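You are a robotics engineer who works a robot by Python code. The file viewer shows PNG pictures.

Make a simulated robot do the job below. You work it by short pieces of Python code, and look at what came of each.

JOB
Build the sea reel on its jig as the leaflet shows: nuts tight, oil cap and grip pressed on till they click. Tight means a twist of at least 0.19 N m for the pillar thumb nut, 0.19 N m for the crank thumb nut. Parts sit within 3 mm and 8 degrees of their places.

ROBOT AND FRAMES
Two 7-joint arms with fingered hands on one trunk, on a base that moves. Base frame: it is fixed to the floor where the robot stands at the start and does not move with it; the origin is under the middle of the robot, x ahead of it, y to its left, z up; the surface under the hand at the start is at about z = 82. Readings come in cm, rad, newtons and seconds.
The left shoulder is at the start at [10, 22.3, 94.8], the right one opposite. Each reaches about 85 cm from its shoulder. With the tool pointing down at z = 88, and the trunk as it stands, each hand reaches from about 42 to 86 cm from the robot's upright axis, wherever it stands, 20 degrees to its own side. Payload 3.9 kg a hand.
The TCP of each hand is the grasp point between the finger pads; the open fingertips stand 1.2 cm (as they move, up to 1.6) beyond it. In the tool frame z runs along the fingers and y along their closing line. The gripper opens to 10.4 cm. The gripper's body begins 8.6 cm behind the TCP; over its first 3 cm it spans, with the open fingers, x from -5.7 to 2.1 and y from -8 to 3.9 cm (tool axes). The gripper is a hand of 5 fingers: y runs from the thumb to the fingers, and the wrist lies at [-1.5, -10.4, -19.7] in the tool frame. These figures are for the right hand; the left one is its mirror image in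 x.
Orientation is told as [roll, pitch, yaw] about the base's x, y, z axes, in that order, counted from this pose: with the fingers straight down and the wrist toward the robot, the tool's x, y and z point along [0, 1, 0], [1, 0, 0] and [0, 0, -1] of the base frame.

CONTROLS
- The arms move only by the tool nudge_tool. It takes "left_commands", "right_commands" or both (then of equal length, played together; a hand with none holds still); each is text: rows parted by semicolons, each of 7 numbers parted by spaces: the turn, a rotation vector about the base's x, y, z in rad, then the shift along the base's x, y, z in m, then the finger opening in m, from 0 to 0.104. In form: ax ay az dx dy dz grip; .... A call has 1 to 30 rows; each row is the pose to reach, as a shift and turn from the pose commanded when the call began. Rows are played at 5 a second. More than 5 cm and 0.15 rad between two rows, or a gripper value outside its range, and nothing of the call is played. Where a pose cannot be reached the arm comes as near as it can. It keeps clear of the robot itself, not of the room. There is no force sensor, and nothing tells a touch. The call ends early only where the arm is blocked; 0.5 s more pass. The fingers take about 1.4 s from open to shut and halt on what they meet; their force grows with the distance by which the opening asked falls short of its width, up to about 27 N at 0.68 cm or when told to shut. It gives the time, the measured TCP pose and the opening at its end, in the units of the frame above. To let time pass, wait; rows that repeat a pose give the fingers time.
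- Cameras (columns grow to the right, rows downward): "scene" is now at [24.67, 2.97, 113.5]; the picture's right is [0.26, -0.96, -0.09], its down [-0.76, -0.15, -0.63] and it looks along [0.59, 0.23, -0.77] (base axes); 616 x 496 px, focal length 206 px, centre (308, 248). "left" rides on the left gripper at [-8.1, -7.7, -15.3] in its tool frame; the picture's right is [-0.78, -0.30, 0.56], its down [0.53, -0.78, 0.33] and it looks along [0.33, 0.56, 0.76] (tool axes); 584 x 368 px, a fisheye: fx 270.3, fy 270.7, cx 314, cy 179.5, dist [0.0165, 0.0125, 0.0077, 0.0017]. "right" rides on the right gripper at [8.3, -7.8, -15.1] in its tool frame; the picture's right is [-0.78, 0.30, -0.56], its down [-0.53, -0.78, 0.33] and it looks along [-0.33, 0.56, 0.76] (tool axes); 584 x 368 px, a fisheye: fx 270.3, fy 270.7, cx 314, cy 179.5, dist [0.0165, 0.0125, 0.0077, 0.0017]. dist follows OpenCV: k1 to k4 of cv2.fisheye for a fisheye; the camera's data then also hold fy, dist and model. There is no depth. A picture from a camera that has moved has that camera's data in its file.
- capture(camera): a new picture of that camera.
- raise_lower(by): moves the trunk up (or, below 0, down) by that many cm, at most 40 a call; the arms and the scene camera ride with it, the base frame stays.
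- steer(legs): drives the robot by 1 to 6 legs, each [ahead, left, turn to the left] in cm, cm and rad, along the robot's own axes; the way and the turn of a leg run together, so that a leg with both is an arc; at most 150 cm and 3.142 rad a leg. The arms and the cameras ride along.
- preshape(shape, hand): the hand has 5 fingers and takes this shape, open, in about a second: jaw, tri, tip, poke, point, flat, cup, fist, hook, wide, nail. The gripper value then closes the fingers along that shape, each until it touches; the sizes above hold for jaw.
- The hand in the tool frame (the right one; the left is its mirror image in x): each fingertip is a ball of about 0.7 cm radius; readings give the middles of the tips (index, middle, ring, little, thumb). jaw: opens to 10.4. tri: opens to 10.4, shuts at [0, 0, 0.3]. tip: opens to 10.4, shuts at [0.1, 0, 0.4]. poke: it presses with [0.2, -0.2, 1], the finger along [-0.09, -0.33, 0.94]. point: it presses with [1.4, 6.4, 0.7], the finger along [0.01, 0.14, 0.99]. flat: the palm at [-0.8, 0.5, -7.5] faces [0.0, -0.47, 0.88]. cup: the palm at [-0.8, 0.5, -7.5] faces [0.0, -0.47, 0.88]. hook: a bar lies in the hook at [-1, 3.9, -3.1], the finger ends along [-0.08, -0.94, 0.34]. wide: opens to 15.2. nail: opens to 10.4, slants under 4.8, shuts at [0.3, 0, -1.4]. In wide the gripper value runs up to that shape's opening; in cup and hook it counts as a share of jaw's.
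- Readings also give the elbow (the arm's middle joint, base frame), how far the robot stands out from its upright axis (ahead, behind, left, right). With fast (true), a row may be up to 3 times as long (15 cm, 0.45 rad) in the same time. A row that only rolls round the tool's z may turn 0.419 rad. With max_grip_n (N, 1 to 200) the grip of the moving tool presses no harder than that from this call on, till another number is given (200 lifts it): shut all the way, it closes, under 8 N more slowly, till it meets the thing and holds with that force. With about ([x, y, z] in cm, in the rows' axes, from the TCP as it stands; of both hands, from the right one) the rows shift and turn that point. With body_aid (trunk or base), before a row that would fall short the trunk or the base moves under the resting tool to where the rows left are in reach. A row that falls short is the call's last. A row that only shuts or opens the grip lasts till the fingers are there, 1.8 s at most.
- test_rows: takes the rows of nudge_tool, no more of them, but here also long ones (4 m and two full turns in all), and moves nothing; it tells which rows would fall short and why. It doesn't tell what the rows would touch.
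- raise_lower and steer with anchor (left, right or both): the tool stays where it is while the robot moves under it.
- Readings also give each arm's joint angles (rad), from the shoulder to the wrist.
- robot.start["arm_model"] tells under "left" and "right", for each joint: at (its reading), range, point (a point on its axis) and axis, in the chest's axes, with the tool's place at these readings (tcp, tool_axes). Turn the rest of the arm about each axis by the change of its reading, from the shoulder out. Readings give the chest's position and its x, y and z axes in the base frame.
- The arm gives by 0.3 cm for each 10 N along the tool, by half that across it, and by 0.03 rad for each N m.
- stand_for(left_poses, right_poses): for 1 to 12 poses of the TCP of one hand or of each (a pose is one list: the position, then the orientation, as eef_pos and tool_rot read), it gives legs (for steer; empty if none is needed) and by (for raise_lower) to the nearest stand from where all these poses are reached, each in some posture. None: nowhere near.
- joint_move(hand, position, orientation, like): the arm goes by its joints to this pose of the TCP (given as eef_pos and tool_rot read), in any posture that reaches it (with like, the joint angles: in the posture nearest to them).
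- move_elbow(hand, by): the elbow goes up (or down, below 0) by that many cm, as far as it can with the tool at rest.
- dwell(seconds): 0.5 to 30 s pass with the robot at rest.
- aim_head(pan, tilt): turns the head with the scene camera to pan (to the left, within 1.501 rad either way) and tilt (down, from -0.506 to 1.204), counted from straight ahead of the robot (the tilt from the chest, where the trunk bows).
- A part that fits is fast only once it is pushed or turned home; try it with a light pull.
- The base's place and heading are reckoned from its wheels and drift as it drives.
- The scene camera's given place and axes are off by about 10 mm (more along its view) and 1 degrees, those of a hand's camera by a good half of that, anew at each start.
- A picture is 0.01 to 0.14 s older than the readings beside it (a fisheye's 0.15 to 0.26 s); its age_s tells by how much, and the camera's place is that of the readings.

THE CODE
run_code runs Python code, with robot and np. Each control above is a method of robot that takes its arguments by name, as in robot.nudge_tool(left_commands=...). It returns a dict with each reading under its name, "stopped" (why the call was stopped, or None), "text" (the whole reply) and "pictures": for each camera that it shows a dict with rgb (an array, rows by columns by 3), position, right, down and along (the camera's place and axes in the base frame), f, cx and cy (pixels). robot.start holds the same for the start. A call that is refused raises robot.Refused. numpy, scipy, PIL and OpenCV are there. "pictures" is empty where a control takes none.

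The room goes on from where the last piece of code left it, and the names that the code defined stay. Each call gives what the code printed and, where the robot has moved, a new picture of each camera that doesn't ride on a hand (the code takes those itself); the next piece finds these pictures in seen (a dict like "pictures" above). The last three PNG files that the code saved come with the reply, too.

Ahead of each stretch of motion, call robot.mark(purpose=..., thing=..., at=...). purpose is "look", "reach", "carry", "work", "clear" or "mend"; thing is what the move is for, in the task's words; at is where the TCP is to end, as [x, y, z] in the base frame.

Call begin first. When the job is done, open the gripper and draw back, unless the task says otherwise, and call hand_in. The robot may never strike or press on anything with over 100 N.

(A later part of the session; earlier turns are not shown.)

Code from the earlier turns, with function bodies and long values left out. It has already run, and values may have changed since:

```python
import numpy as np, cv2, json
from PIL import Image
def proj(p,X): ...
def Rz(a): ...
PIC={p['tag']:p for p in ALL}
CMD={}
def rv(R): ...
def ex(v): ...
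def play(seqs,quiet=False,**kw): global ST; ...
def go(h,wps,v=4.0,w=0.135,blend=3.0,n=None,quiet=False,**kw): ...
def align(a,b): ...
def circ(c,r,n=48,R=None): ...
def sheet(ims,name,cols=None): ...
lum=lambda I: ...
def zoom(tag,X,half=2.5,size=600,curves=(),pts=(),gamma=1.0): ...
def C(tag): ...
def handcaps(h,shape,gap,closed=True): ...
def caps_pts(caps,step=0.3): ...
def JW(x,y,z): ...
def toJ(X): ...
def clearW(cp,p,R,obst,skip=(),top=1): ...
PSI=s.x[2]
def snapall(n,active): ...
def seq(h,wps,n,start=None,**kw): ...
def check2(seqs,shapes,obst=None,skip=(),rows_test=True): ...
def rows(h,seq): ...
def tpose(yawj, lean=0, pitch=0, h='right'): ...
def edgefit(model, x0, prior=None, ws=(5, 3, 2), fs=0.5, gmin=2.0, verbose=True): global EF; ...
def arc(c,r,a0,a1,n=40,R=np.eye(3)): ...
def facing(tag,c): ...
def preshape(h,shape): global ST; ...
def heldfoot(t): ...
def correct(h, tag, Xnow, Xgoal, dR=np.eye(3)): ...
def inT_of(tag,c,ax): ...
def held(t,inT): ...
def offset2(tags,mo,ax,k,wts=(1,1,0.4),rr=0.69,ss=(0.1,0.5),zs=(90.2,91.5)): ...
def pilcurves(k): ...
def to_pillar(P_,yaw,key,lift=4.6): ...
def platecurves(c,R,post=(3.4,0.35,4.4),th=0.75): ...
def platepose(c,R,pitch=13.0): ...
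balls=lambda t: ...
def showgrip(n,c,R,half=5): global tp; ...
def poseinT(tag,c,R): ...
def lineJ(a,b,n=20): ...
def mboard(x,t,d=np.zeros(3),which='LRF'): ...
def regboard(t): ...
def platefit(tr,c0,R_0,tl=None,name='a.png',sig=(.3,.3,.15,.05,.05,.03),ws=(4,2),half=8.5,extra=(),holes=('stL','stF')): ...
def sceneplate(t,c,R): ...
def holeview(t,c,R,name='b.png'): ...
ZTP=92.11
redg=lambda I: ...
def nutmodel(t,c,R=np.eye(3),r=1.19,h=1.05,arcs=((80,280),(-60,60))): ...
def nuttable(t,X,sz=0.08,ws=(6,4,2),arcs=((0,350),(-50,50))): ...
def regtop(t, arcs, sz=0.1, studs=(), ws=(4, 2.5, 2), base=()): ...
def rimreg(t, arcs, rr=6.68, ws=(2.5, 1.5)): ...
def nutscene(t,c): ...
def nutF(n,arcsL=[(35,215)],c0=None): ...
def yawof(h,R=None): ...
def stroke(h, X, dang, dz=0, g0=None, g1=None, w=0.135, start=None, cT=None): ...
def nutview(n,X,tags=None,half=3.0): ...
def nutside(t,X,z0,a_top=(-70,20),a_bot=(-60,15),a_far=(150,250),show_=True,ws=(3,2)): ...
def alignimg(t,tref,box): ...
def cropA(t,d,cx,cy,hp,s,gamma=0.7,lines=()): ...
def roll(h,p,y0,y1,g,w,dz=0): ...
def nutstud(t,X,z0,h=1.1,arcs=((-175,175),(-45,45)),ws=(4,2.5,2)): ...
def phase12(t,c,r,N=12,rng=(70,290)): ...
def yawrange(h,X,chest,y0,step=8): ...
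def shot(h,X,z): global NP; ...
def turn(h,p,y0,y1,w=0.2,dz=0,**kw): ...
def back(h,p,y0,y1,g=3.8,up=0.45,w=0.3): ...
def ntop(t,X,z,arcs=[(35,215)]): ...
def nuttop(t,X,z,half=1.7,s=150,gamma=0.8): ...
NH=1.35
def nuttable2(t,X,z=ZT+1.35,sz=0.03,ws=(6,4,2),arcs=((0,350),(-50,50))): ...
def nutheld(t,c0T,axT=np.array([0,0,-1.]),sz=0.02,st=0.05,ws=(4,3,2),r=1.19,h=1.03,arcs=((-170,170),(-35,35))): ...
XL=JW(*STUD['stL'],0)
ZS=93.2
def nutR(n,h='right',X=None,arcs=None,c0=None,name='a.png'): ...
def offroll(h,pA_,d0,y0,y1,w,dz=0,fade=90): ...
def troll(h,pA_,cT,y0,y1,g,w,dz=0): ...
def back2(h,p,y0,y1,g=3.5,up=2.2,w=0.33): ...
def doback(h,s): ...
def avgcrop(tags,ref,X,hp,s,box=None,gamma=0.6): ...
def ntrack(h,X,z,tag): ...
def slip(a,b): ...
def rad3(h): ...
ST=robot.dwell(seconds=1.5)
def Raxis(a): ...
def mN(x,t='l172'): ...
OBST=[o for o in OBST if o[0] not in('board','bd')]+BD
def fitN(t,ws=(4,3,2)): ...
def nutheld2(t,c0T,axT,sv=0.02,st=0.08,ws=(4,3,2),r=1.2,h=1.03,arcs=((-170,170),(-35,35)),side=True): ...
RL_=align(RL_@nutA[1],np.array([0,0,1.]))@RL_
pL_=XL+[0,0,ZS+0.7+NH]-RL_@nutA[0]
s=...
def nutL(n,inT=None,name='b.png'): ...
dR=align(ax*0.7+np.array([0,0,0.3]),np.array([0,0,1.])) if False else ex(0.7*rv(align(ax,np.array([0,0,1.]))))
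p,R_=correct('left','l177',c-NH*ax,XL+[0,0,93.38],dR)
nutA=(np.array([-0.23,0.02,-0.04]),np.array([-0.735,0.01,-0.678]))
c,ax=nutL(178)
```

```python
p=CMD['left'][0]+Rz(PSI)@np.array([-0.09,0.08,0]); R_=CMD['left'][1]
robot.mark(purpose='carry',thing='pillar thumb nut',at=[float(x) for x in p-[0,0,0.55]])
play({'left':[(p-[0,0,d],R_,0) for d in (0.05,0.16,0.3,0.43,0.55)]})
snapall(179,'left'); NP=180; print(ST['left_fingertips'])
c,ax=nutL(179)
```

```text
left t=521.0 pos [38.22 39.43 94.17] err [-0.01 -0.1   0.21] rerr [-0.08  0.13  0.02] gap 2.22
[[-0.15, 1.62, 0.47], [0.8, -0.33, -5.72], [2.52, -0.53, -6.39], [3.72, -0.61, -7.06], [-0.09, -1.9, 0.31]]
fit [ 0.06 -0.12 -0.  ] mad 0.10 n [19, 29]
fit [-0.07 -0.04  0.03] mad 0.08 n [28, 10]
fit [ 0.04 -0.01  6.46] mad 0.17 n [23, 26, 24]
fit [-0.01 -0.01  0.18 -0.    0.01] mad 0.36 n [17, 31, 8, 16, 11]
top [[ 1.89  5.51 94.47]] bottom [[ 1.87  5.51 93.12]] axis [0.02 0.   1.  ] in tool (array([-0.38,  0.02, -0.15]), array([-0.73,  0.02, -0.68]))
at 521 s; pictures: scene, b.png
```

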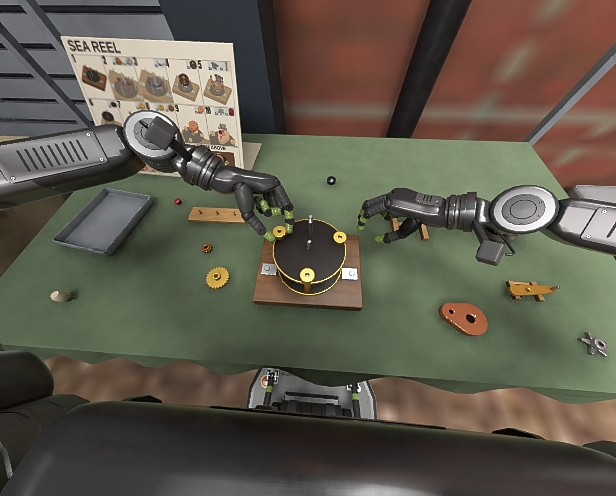

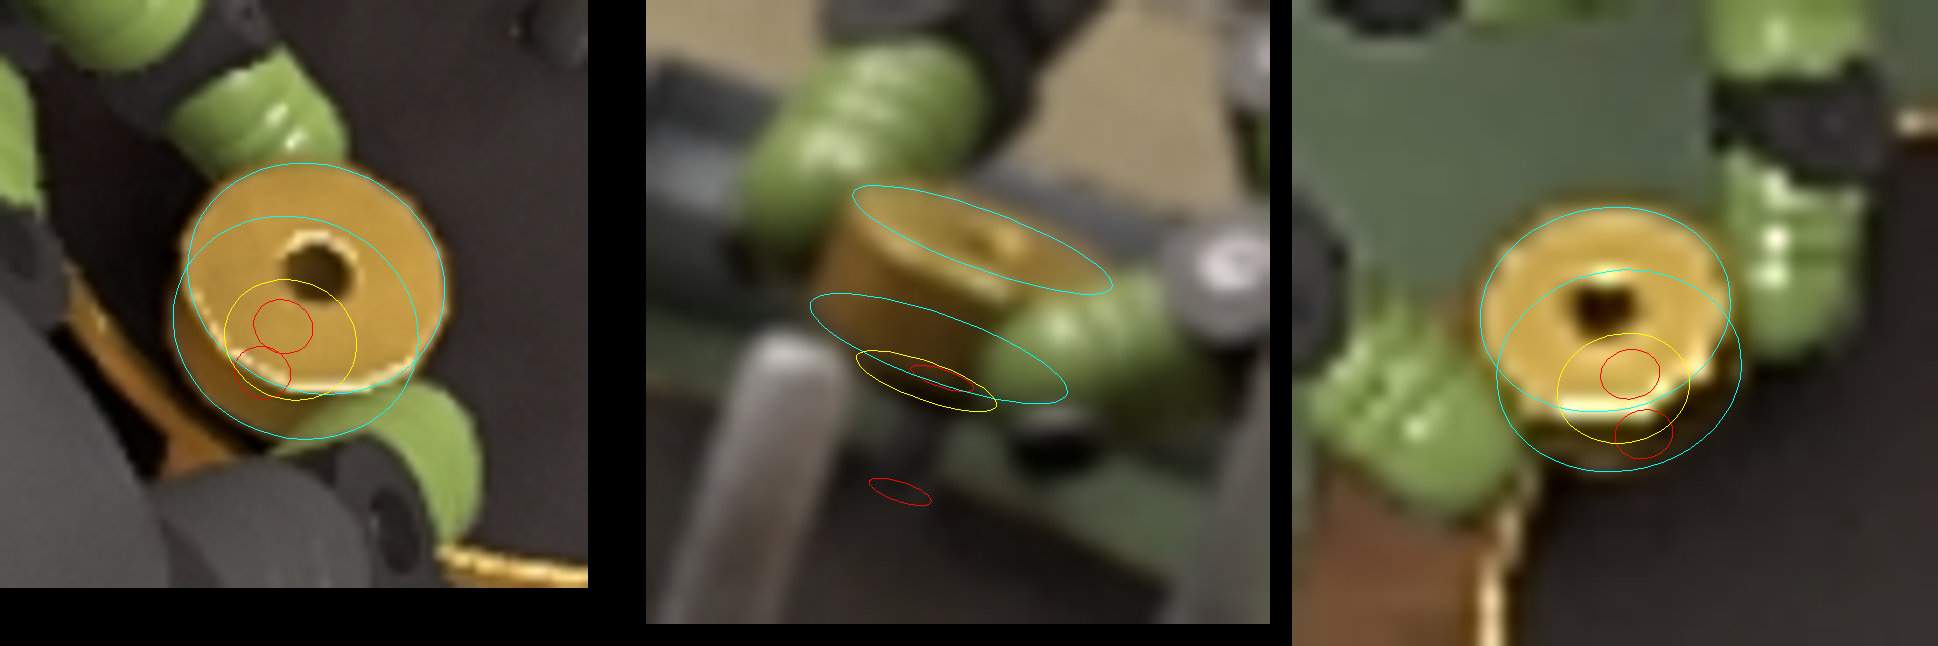

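```python
p=CMD['left'][0]+Rz(PSI)@np.array([0.12,-0.07,0]); R_=CMD['left'][1]; p0=CMD['left'][0]
robot.mark(purpose='carry',thing='pillar thumb nut',at=[float(x) for x in p])
play({'left':[(p0+[0,0,0.22],R_,0),(p+[0,0,0.22],R_,0),(p+[0,0,0.1],R_,0),(p,R_,0),(p-[0,0,0.05],R_,0)]})
snapall(180,'left'); NP=181; print(ST['left_fingertips'])
c,ax=nutL(180)
```

```text
left t=522.3 pos [38.43 39.36 93.89] err [ 0.07 -0.12 -0.02] rerr [ 0.16  0.13 -0.03] gap 2.17
[[-0.15, 1.62, 0.47], [0.8, -0.33, -5.72], [2.52, -0.53, -6.39], [3.72, -0.61, -7.06], [-0.09, -1.9, 0.31]]
fit [0.02 0.01 0.06] mad 0.12 n [19, 29]
fit [-0.08 -0.01  0.02] mad 0.08 n [28, 10]
fit [ 0.03 -0.    6.46] mad 0.18 n [23, 26, 24]
fit [ 0.02  0.02 -0.09 -0.1   0.06] mad 0.33 n [17, 36, 8, 15, 11]
top [[ 2.08  5.48 94.03]] bottom [[ 1.96  5.37 92.69]] axis [0.09 0.08 0.99] in tool (array([-0.15,  0.02, -0.  ]), array([-0.66, -0.01, -0.76]))
at 522 s; pictures: scene, b.png
```

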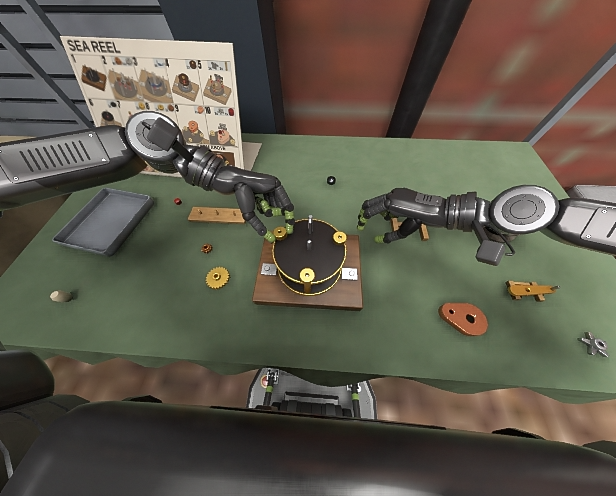

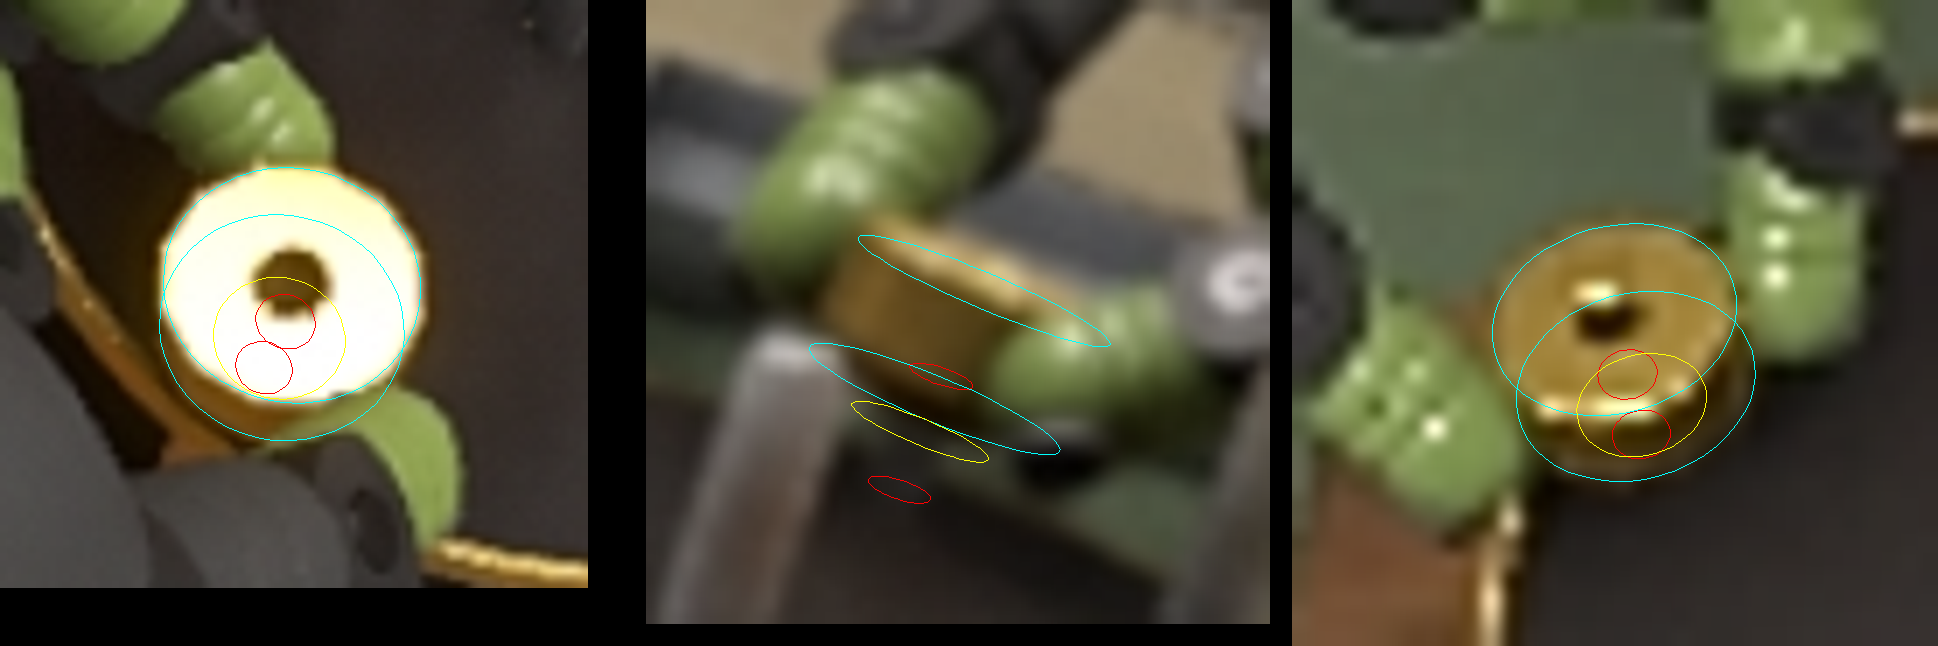

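```python
dR=ex(0.5*rv(align(ax,np.array([0,0,1.]))))
p=CMD['left'][0]+Rz(PSI)@np.array([-0.06,-0.07,-0.22]); R_=dR@CMD['left'][1]
robot.mark(purpose='carry',thing='pillar thumb nut',at=[float(x) for x in p])
go('left',[(p,R_)],n=3)
snapall(181,'left'); NP=182; print(ST['left_fingertips'])
c,ax=nutL(181)
```

```text
left t=523.1 pos [38.39 39.27 93.74] err [ 0.08 -0.13  0.05] rerr [ 0.06  0.01 -0.02] gap 2.16
[[-0.15, 1.62, 0.47], [0.8, -0.33, -5.72], [2.52, -0.53, -6.39], [3.72, -0.61, -7.06], [-0.09, -1.9, 0.31]]
fit [-0.03 -0.13  0.19] mad 0.26 n [19, 29]
fit [-0.07 -0.04  0.01] mad 0.09 n [28, 10]
fit [ 0.04 -0.02  6.46] mad 0.17 n [23, 26, 24]
fit [-0.05 -0.01  0.01 -0.05  0.04] mad 0.37 n [16, 33, 8, 16, 11]
top [[ 1.88  5.31 94.07]] bottom [[ 1.86  5.3  92.72]] axis [0.01 0.   1.  ] in tool (array([-0.27, -0.01, -0.02]), array([-0.69,  0.  , -0.72]))
at 523 s; pictures: scene, b.png
```

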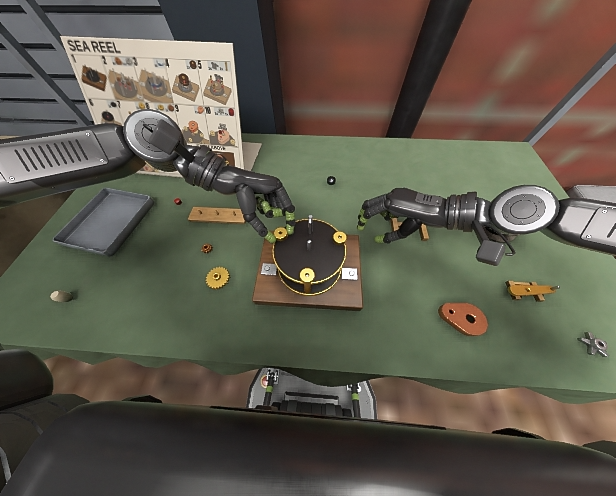

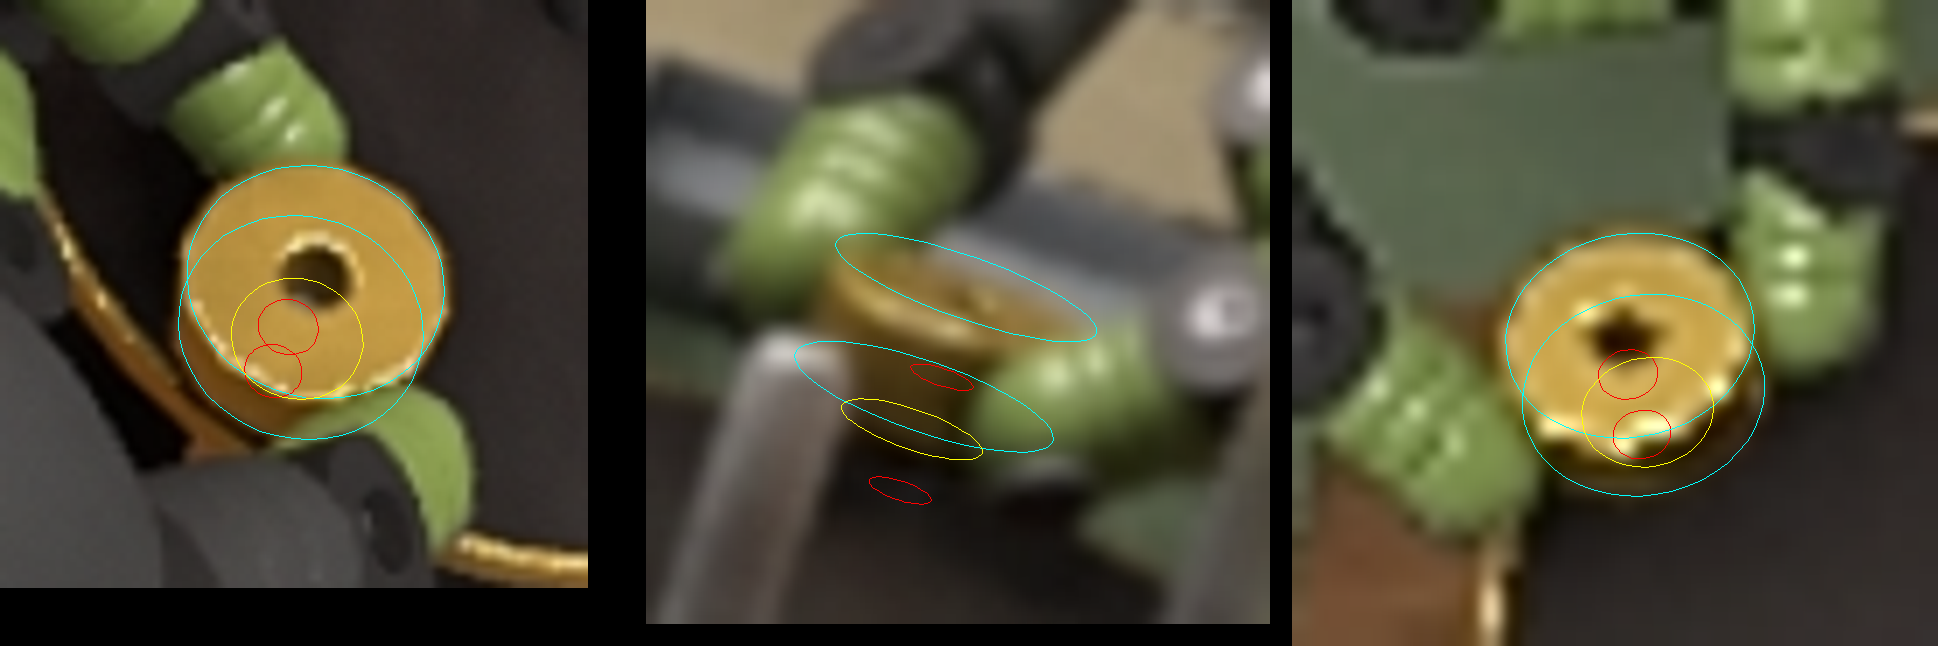

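```python
p0,R_0=CMD['left']; XL2=JW(1.94,5.38,0); pAL=np.r_[XL2[:2]+[-0.03,0.08],93.85]
Y0,Y1=-52,-252
s=[(p0,R_0,3.6)]+seq('left',[(p0+[0,0,2.2],R_0),(pAL+[0,0,5.3],tpose(Y0,h='left'),4.5)],None,start=(p0,R_0,3.6),v=1.6,w=0.14,blend=1.0)
check2({'left':s},{'left':('tip',3.6),'right':('tri',3.3)},skip=('stL',))
print(clearW(caps_pts(handcaps('left','tri',10.4),0.4),*s[-1][:2],OBST,top=2))
ss=[s[-1]]+[(pAL,tpose(Y0,h='left'),3.5)]+roll('left',pAL,Y0,Y1-10,0,0.15)
print('\n'.join(l for l in robot.test_rows(left_commands=rows('left',ss))['text'].split('\n') if 'fingertips' not in l),len(ss))
for g,dz in ((1.7,0),(3.5,0),(3.5,2.2)):
    cp=caps_pts(handcaps('left','tri',g),0.4)
    cs=[(clearW(cp,XL2+[0,0,93.48+dz],tpose(y,h='left'),OBST,('top','stL','pilL','foot'))[0],y) for y in range(-50,-265,-10)]
    print(g,dz,sorted(cs)[:4],cs[0],cs[-2])
```

```text
9 rows {'left': (0.6, 'top', 'itip', 0), 'right': (99,), 'both': (13.7, 0)}
every row is in reach
[(1.58, 'post', 'itip'), (5.45, 'spindle', 'itip')]
every row is in reach 28
1.7 0 [((0.37, 'post', 'mprox'), -90), ((0.54, 'post', 'mprox'), -100), ((0.56, 'post', 'lprox'), -140), ((0.59, 'post', 'mprox'), -80)] ((1.73, 'post', 'iprox'), -50) ((1.46, 'post', 'tmeta'), -250)
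3.5 0 [((-0.23, 'post', 'mprox'), -90), ((0.0, 'post', 'mprox'), -80), ((0.18, 'post', 'mprox'), -100), ((0.56, 'post', 'lprox'), -140)] ((1.14, 'post', 'iprox'), -50) ((0.74, 'post', 'tprox'), -250)
3.5 2.2 [((0.84, 'post', 'mmid'), -90), ((0.87, 'post', 'tprox'), -250), ((0.89, 'post', 'tprox'), -260), ((0.94, 'post', 'mmid'), -100)] ((1.45, 'post', 'imid'), -50) ((0.87, 'post', 'tprox'), -250)
at 523 s; pictures: scene
```

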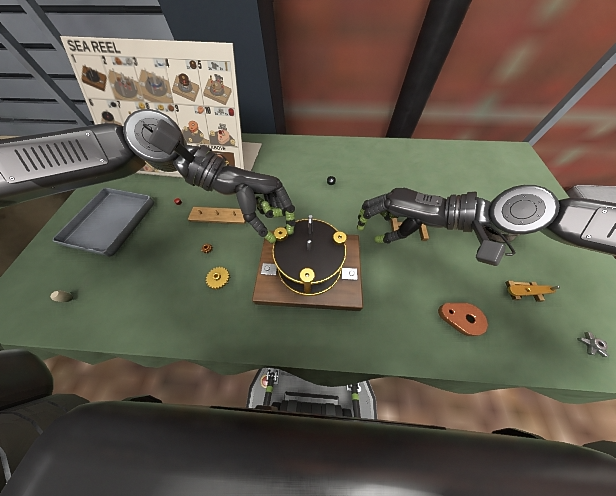

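```python
robot.mark(purpose='clear',thing='pillar thumb nut',at=[float(x) for x in s[-1][0]])
play({'left':s})
preshape('left','tri')
snapall(182,'left'); NP=183
ss=[(CMD['left'][0],CMD['left'][1],3.5)]+roll('left',pAL,Y0,110,3.5,0.15)
print('\n'.join(l for l in robot.test_rows(left_commands=rows('left',ss))['text'].split('\n') if 'fingertips' not in l),len(ss))
i1=regtop('l182',[(70,165),(195,260)]); c,i2=nutstud('l182',XL2,93.98)
regtop('r182',[(-160,-90),(-50,-25)])
sheet([i1,i2,zoom('r182',XL2+[0,0,93.3],2.6,660,curves=[(circ(XL2+[0,0,93.98],1.19),'cyan')])],'a.png')
```

```text
left t=526.1 pos [38.36 39.02 99.12] err [ 0.08 -0.18 -0.03] rerr [ 0.08  0.   -0.06] gap 4.34
left tri 527.0 [ 0.1  -0.17 -0.03] 9.43 [[-0.93, 5.76, 0.33], [0.92, 5.56, 0.42], [2.45, -0.73, -5.5], [3.59, -0.77, -6.17], [-0.02, -5.9, 0.11]]
every row is in reach 21
fit [ 0.18 -0.1   0.12] mad 0.51 n [35, 25]
l182 top 94.240 side 0.025 r 1.178 h 1.01  phase 2.7 amp 0.015 in tool [-0.02 -0.24  5.02]
fit [-0.07 -0.03  0.01] mad 0.08 n [28, 10]
at 527 s; pictures: scene
```

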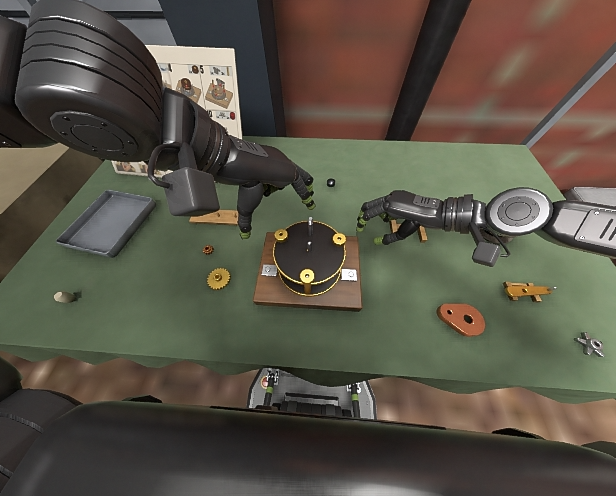

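View /workdir/runs/start0/a.png

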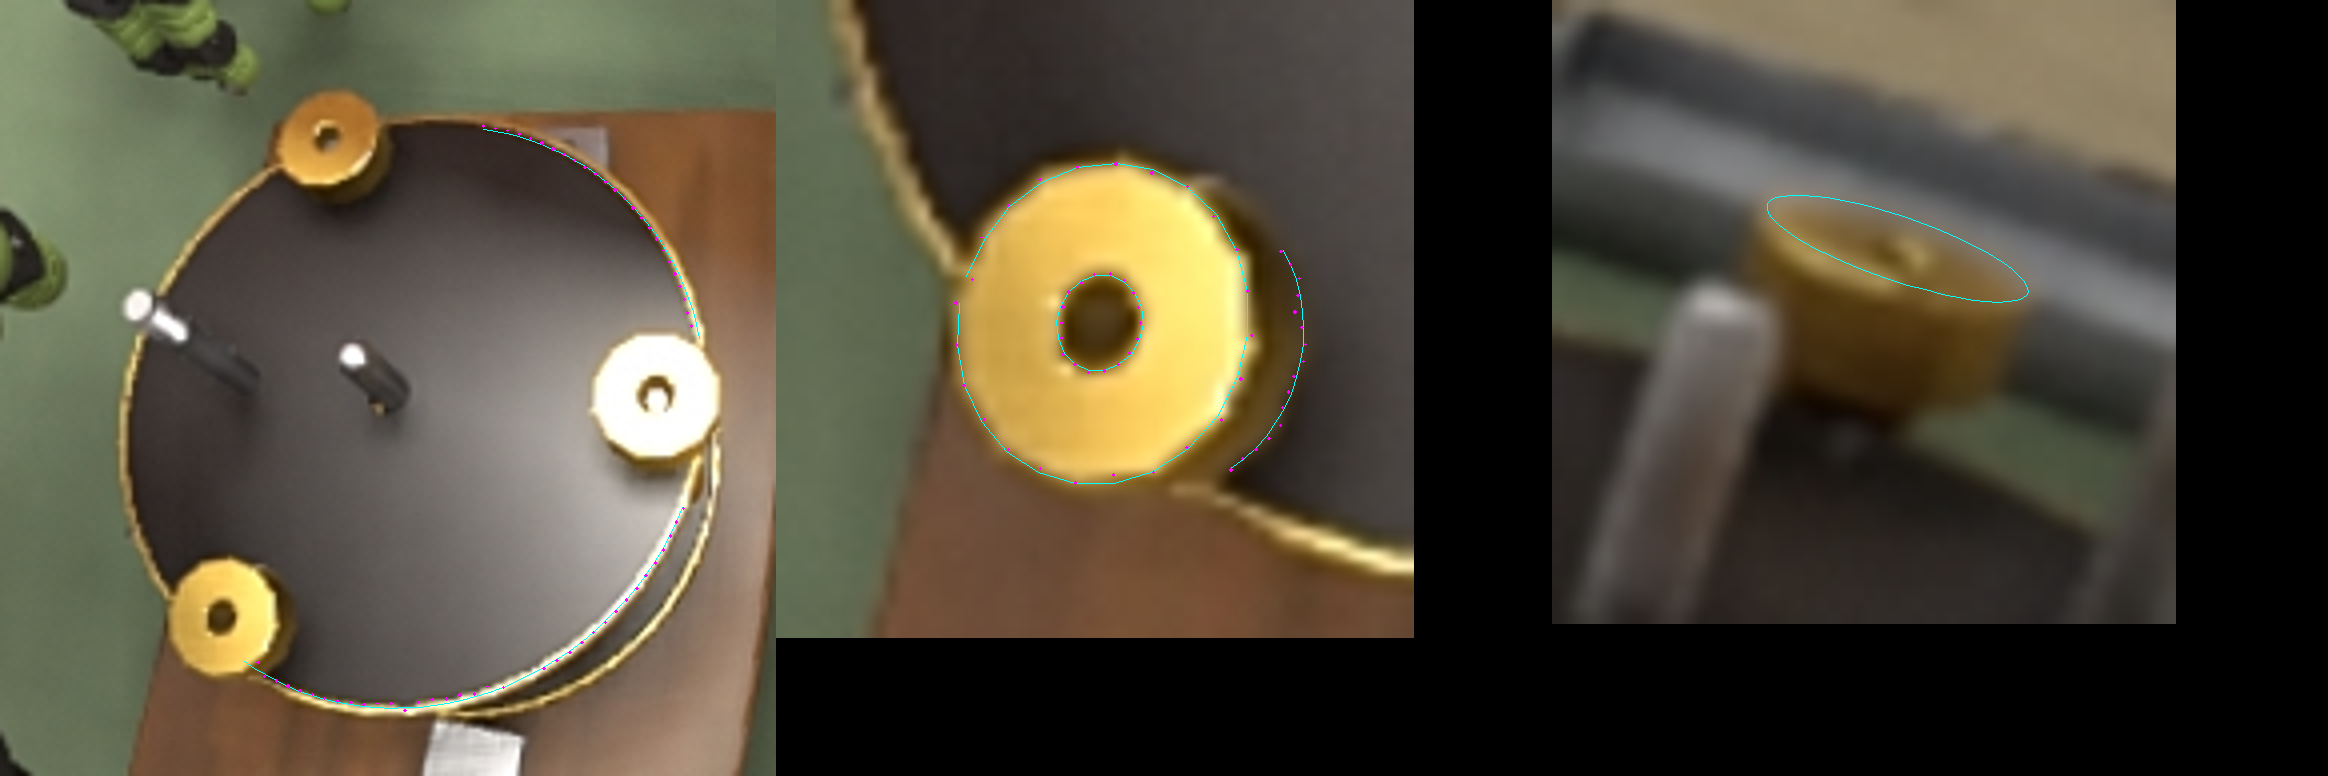

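```python
Y0,Y1=95,-250
p0=CMD['left'][0]; pAL=np.r_[XL2[:2]+[0,0.03],93.85]
r_=roll('left',pAL,-52,Y0,3.5,0.145); n_=len(r_)
s=[(p0+(pAL+[0,0,2.4]-p0)*max(0,(k-4)/(n_-5)),R_,max(3.5,10.4-1.6*(k+1))) for k,(q_,R_,g) in enumerate(r_)]+[(pAL+[0,0,1.2],tpose(Y0,h='left'),3.5),(pAL+[0,0,0.3],tpose(Y0,h='left'),3.5),(pAL,tpose(Y0,h='left'),3.4)]
check2({'left':s},{'left':('tri',3.5),'right':('tri',3.3)},skip=('stL',))
robot.mark(purpose='reach',thing='pillar thumb nut',at=[float(x) for x in pAL])
play({'left':s}); n,i1=shot('left',XL2,93.97); print(ST['left_joint angles'],toJ(np.array(ST['left_elbow'])))
i1.save('b.png')
```

```text
22 rows {'left': (0.62, 'top', 'ttip', 21), 'right': (99,), 'both': (13.2, 21)}
every row is in reach
left t=532.8 pos [38.4  39.06 93.84] err [ 0.09 -0.09 -0.01] rerr [ 0.11  0.26 -0.27] gap 3.42
l183 yaw 94.7 phase 5.1 rel 0.3 amp 0.012 in tool [-0.05  0.24 -0.15] gap 3.42
[2.588, 0.019, -2.183, 1.927, 2.306, -1.564, 3.009] [[ -6.08  18.69 130.76]]
at 533 s; pictures: scene, b.png
```

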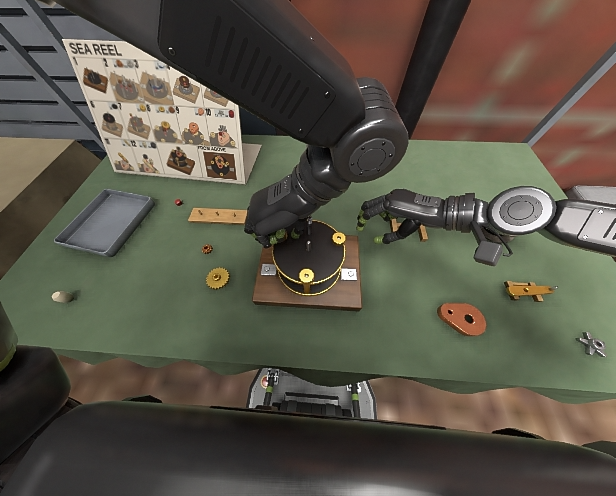

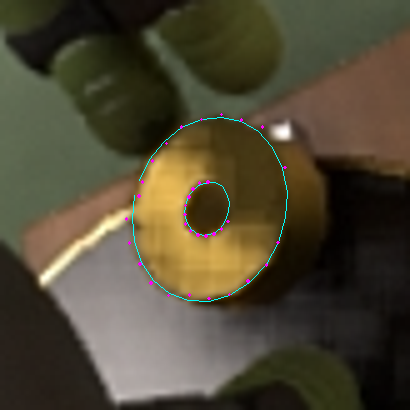

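```python
pAL=pAL+Rz(PSI)@np.array([-0.04,0.2,0]); R_=CMD['left'][1]
robot.mark(purpose='work',thing='pillar thumb nut',at=[float(x) for x in pAL])
play({'left':[(pAL,R_,3.0),(pAL,R_,0),(pAL,R_,0)]},max_grip_n=8); print(rad3('left'))
n0,i1=shot('left',XL2,93.97)
pAL[2]=93.66
play({'left':[(pAL,tpose(Y0-3,h='left'),0)]+roll('left',pAL,Y0-3,Y1,0,0.19,-0.06)}); print(rad3('left'))
n,i2=shot('left',XL2,93.86)
uv=proj(C('r182'),XL2+[0,0,93.3])[0]; boxR=(110,82,280,200)
def sideR(n): return cropA('r%d'%n,alignimg('r%d'%n,'r182',boxR),int(uv[0]),int(uv[1]),16,15,lines=(150,250,350))
sheet([i1,i2,sideR(182),sideR(n)],'b.png',4)
```

```text
left t=534.7 pos [38.35 39.17 93.95] err [ 0.12 -0.17  0.1 ] rerr [ 0.11  0.26 -0.27] gap 1.82
(array([ 0.07, -0.08]), 1.85)
l184 yaw 94.8 phase 8.5 rel 3.8 amp 0.009 in tool [-0.03 -0.1  -0.12] gap 1.82
left t=542.5 pos [38.11 39.27 93.65] err [-0.12 -0.07  0.05] rerr [ 0.24  0.27 -0.08] gap 1.86
(array([-0.04, -0.06]), 1.79)
l185 yaw 109.9 phase 22.0 rel 2.1 amp 0.012 in tool [-0.05 -0.06 -0.19] gap 1.86
at 543 s; pictures: scene, b.png
```

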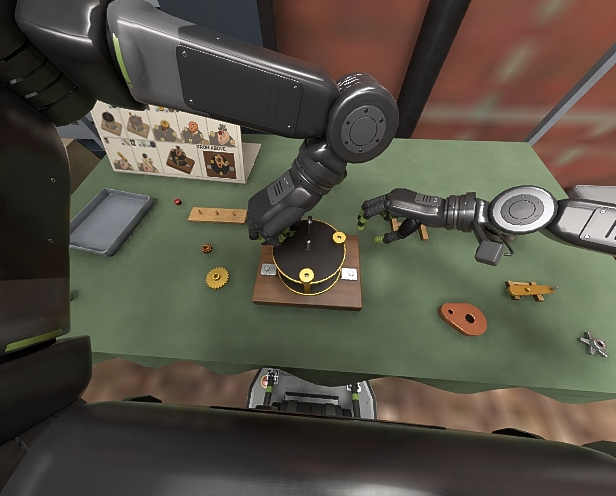

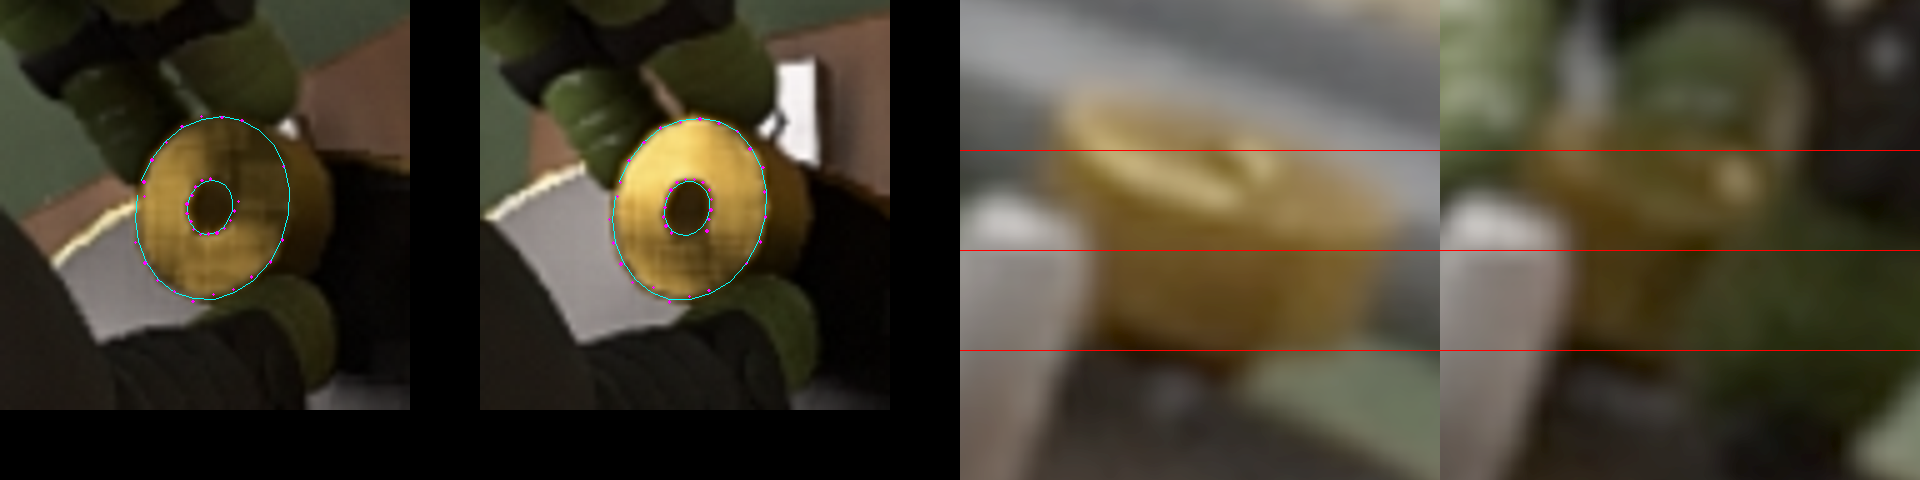

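```python
ims=[sideR(185)]; z=93.86
robot.mark(purpose='work',thing='pillar thumb nut',at=[float(x) for x in pAL])
for k in range(2):
    pAL[2]=(93.75,93.66)[k]
    ok=doback('left',back2('left',pAL,Y1,Y0)); n0,i1=shot('left',XL2,z); print(rad3('left'))
    if not ok: break
    turn('left',pAL,Y0,Y1,w=0.21,dz=-0.1); z-=0.11; n,i2=shot('left',XL2,z); print(rad3('left'),slip('l%d'%n0,'l%d'%n)); ims.append(sideR(n))
    if rad3('left')[1]<1.6: break
sheet(ims+[i2],'b.png',4)
```

```text
regrip 550.6 [ 0.07 -0.08  0.03] [[-0.85, 1.27, 0.42], [0.83, 1.41, 0.36], [-0.02, -1.99, 0.32]] OK
l186 yaw 94.8 phase 24.9 rel 20.1 amp 0.015 in tool [-0.05 -0.18 -0.09] gap 1.56
(array([ 0.12, -0.22]), 1.78)
left t=557.2 pos [38.21 39.34 93.62] err [-0.02 -0.   -0.03] rerr [ 0.27  0.35 -0.48] gap 1.72
l187 yaw 109.5 phase 11.6 rel 22.1 amp 0.021 in tool [-0.1  -0.21 -0.17] gap 1.72
(array([ 0.09, -0.16]), 1.71) 1.982578902349644
regrip 565.0 [0.25 0.01 0.07] [[-0.88, 1.41, 0.42], [0.93, 1.47, 0.36], [-0.01, -1.87, 0.29]] OK
l188 yaw 94.8 phase 14.1 rel 9.3 amp 0.013 in tool [-0.01 -0.12 -0.13] gap 1.81
(array([ 0.08, -0.09]), 1.78)
left t=571.5 pos [38.36 39.2  93.59] err [ 0.13 -0.14  0.03] rerr [ 0.22  0.32 -0.37] gap 1.67
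l189 yaw 109.6 phase 4.6 rel 15.0 amp 0.012 in tool [-0.02 -0.11 -0.04] gap 1.67
(array([-0.03, -0.12]), 1.75) 5.677977701184645
at 572 s; pictures: scene, b.png
```

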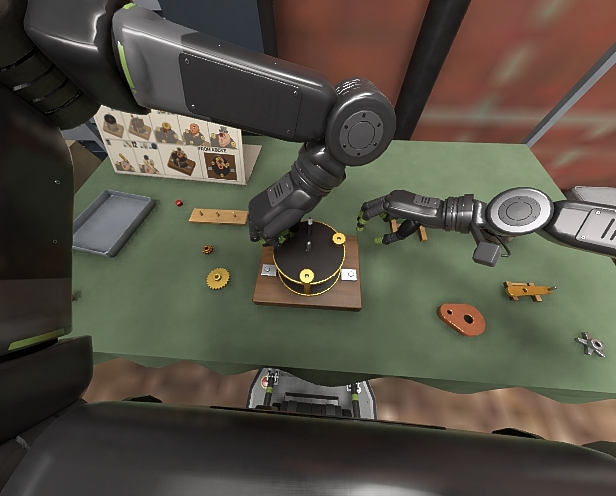

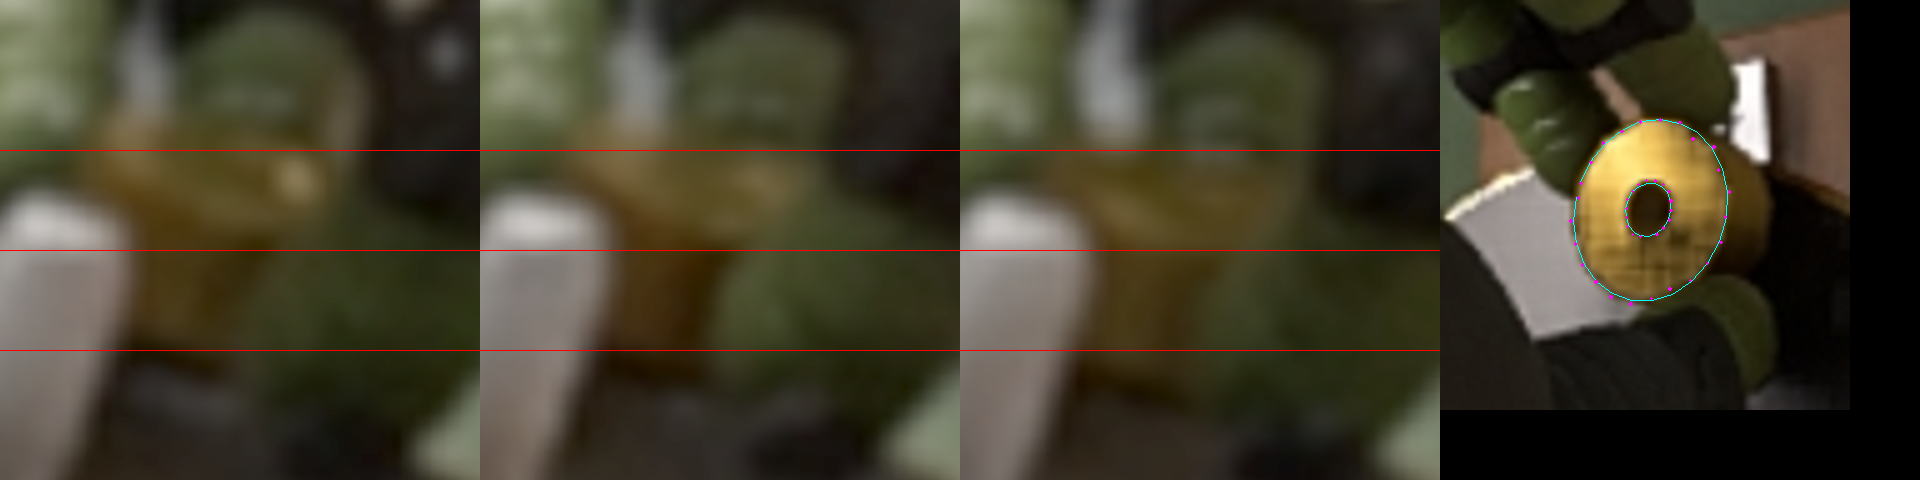

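```python
ims=[sideR(189)]
robot.mark(purpose='work',thing='pillar thumb nut',at=[float(x) for x in pAL])
pAL[2]=93.57
ok=doback('left',back2('left',pAL,Y1,Y0)); n0,i1=shot('left',XL2,z); print(rad3('left'))
if ok:
    turn('left',pAL,Y0,Y1,w=0.21,dz=-0.06); z-=0.11; n,i2=shot('left',XL2,z); sl=slip('l%d'%n0,'l%d'%n); print(rad3('left'),sl); ims.append(sideR(n))
    if rad3('left')[1]>1.6 and abs(sl)<8:
        pAL[2]=93.5; z=93.5
        ok=doback('left',back2('left',pAL,Y1,Y0)); n0,i1=shot('left',XL2,z); y=Y0; tags=['l%d'%n0]
        while ok and y>-200:
            turn('left',pAL,y,y-105,w=0.19); y-=105; n,i2=shot('left',XL2,z); tags.append('l%d'%n); sl=slip(tags[-2],tags[-1]); print('slip',sl,rad3('left')); ims.append(sideR(n))
            if abs(sl)>7 or rad3('left')[1]<1.6: break
        ims+=[nuttop(t,XL2,z,s=140) for t in tags]
sheet(ims,'b.png',4)
```

```text
regrip 579.2 [ 0.11 -0.19  0.05] [[-0.88, 1.53, 0.4], [0.85, 1.42, 0.36], [-0.01, -1.87, 0.29]] OK
l190 yaw 94.8 phase 1.7 rel 26.9 amp 0.015 in tool [-0.09 -0.04 -0.06] gap 1.86
(array([-0.11, -0.09]), 1.79)
left t=585.8 pos [38.36 39.16 93.54] err [ 0.13 -0.18  0.03] rerr [ 0.06  0.36 -0.31] gap 1.91
l191 yaw 109.7 phase 26.9 rel 7.2 amp 0.008 in tool [-0.   -0.05 -0.  ] gap 1.91
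(array([-0.02, -0.06]), 1.81) 10.27792125384913
at 586 s; pictures: scene, b.png
```

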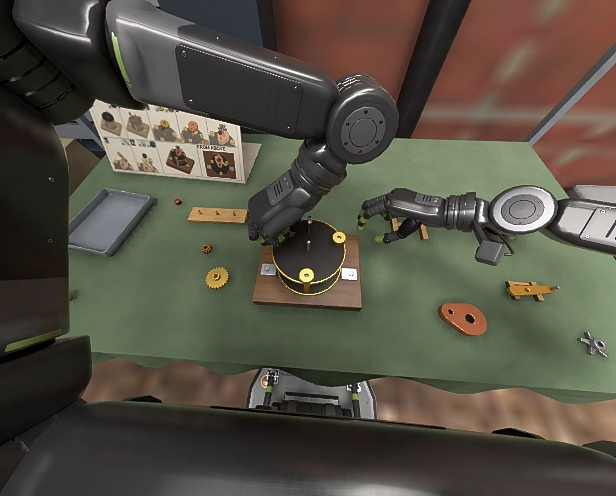

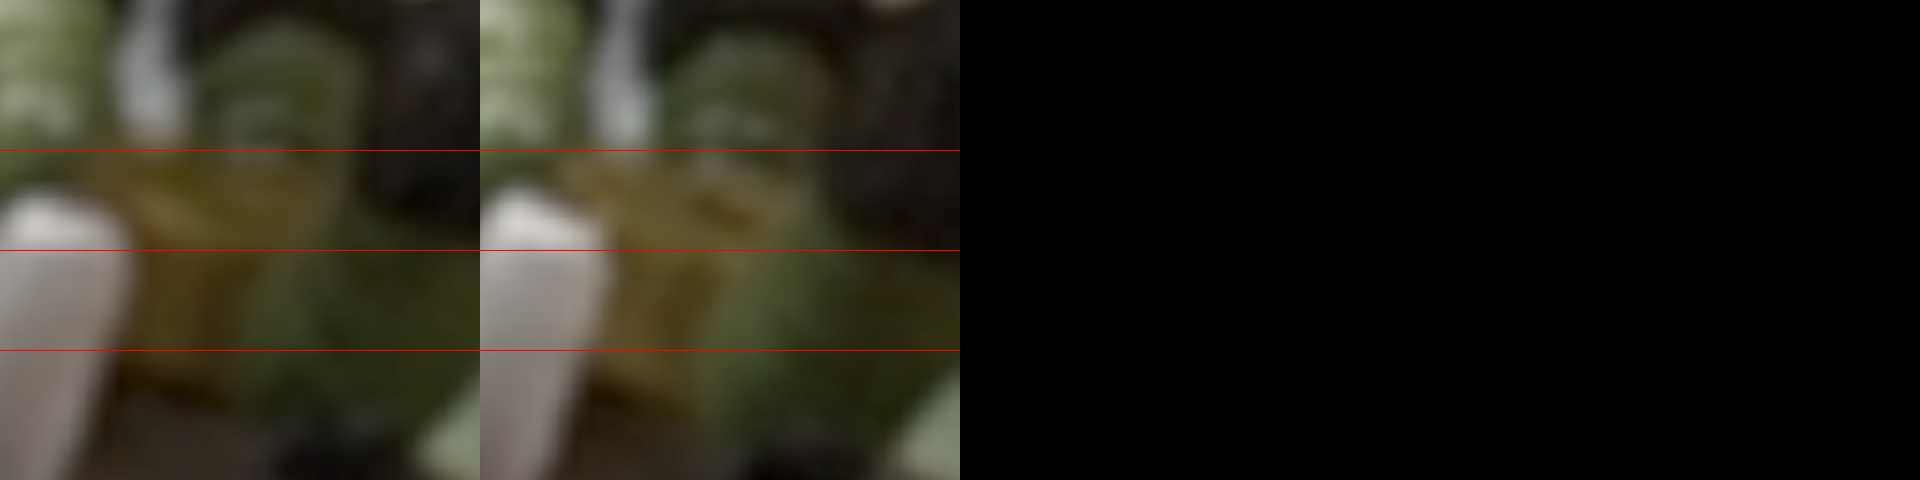

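```python
ims=[]; pAL[2]=93.5; z=93.5
robot.mark(purpose='work',thing='pillar thumb nut',at=[float(x) for x in pAL])
ok=doback('left',back2('left',pAL,Y1,Y0)); n0,i1=shot('left',XL2,z); y=Y0; tags=['l%d'%n0]
while ok and y>-200:
    turn('left',pAL,y,y-105,w=0.19); y-=105; n,i2=shot('left',XL2,z); tags.append('l%d'%n); sl=slip(tags[-2],tags[-1]); print('slip',sl,rad3('left'))
    if abs(sl)>8 or rad3('left')[1]<1.6: break
print(y)
sheet([nuttop(t,XL2,z,s=140) for t in tags]+[sideR(int(t[1:])) for t in tags],'b.png',len(tags))
```

```text
regrip 593.8 [ 0.11  0.07 -0.03] [[-0.86, 1.24, 0.42], [0.9, 1.33, 0.31], [-0.01, -1.87, 0.29]] OK
l192 yaw 95.0 phase 25.2 rel 20.3 amp 0.015 in tool [-0.   -0.12 -0.05] gap 1.8
left t=596.4 pos [38.39 39.36 93.48] err [ 0.16  0.02 -0.02] rerr [ 0.22 -0.35 -0.35] gap 1.74
l193 yaw -10.3 phase 14.3 rel 24.6 amp 0.016 in tool [-0.09 -0.09 -0.09] gap 1.74
slip 4.322032024310175 (array([ 0.04, -0.08]), 1.72)
left t=599.0 pos [37.98 39.19 93.53] err [-0.25 -0.15  0.03] rerr [-0.14 -0.08 -0.03] gap 1.62
l194 yaw -114.9 phase 25.8 rel 20.7 amp 0.020 in tool [ 0.17 -0.12 -0.01] gap 1.62
slip -3.8922929525734844 (array([ 0.27, -0.09]), 1.73)
left t=601.7 pos [38.12 39.3  93.42] err [-0.11 -0.04 -0.08] rerr [-0.21  0.32 -0.23] gap 1.59
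l195 yaw 139.8 phase 23.9 rel 4.0 amp 0.013 in tool [-0.13 -0.14 -0.05] gap 1.59
slip 13.340910029040785 (array([ 0.02, -0.19]), 1.7)
-220
at 602 s; pictures: scene, b.png
```

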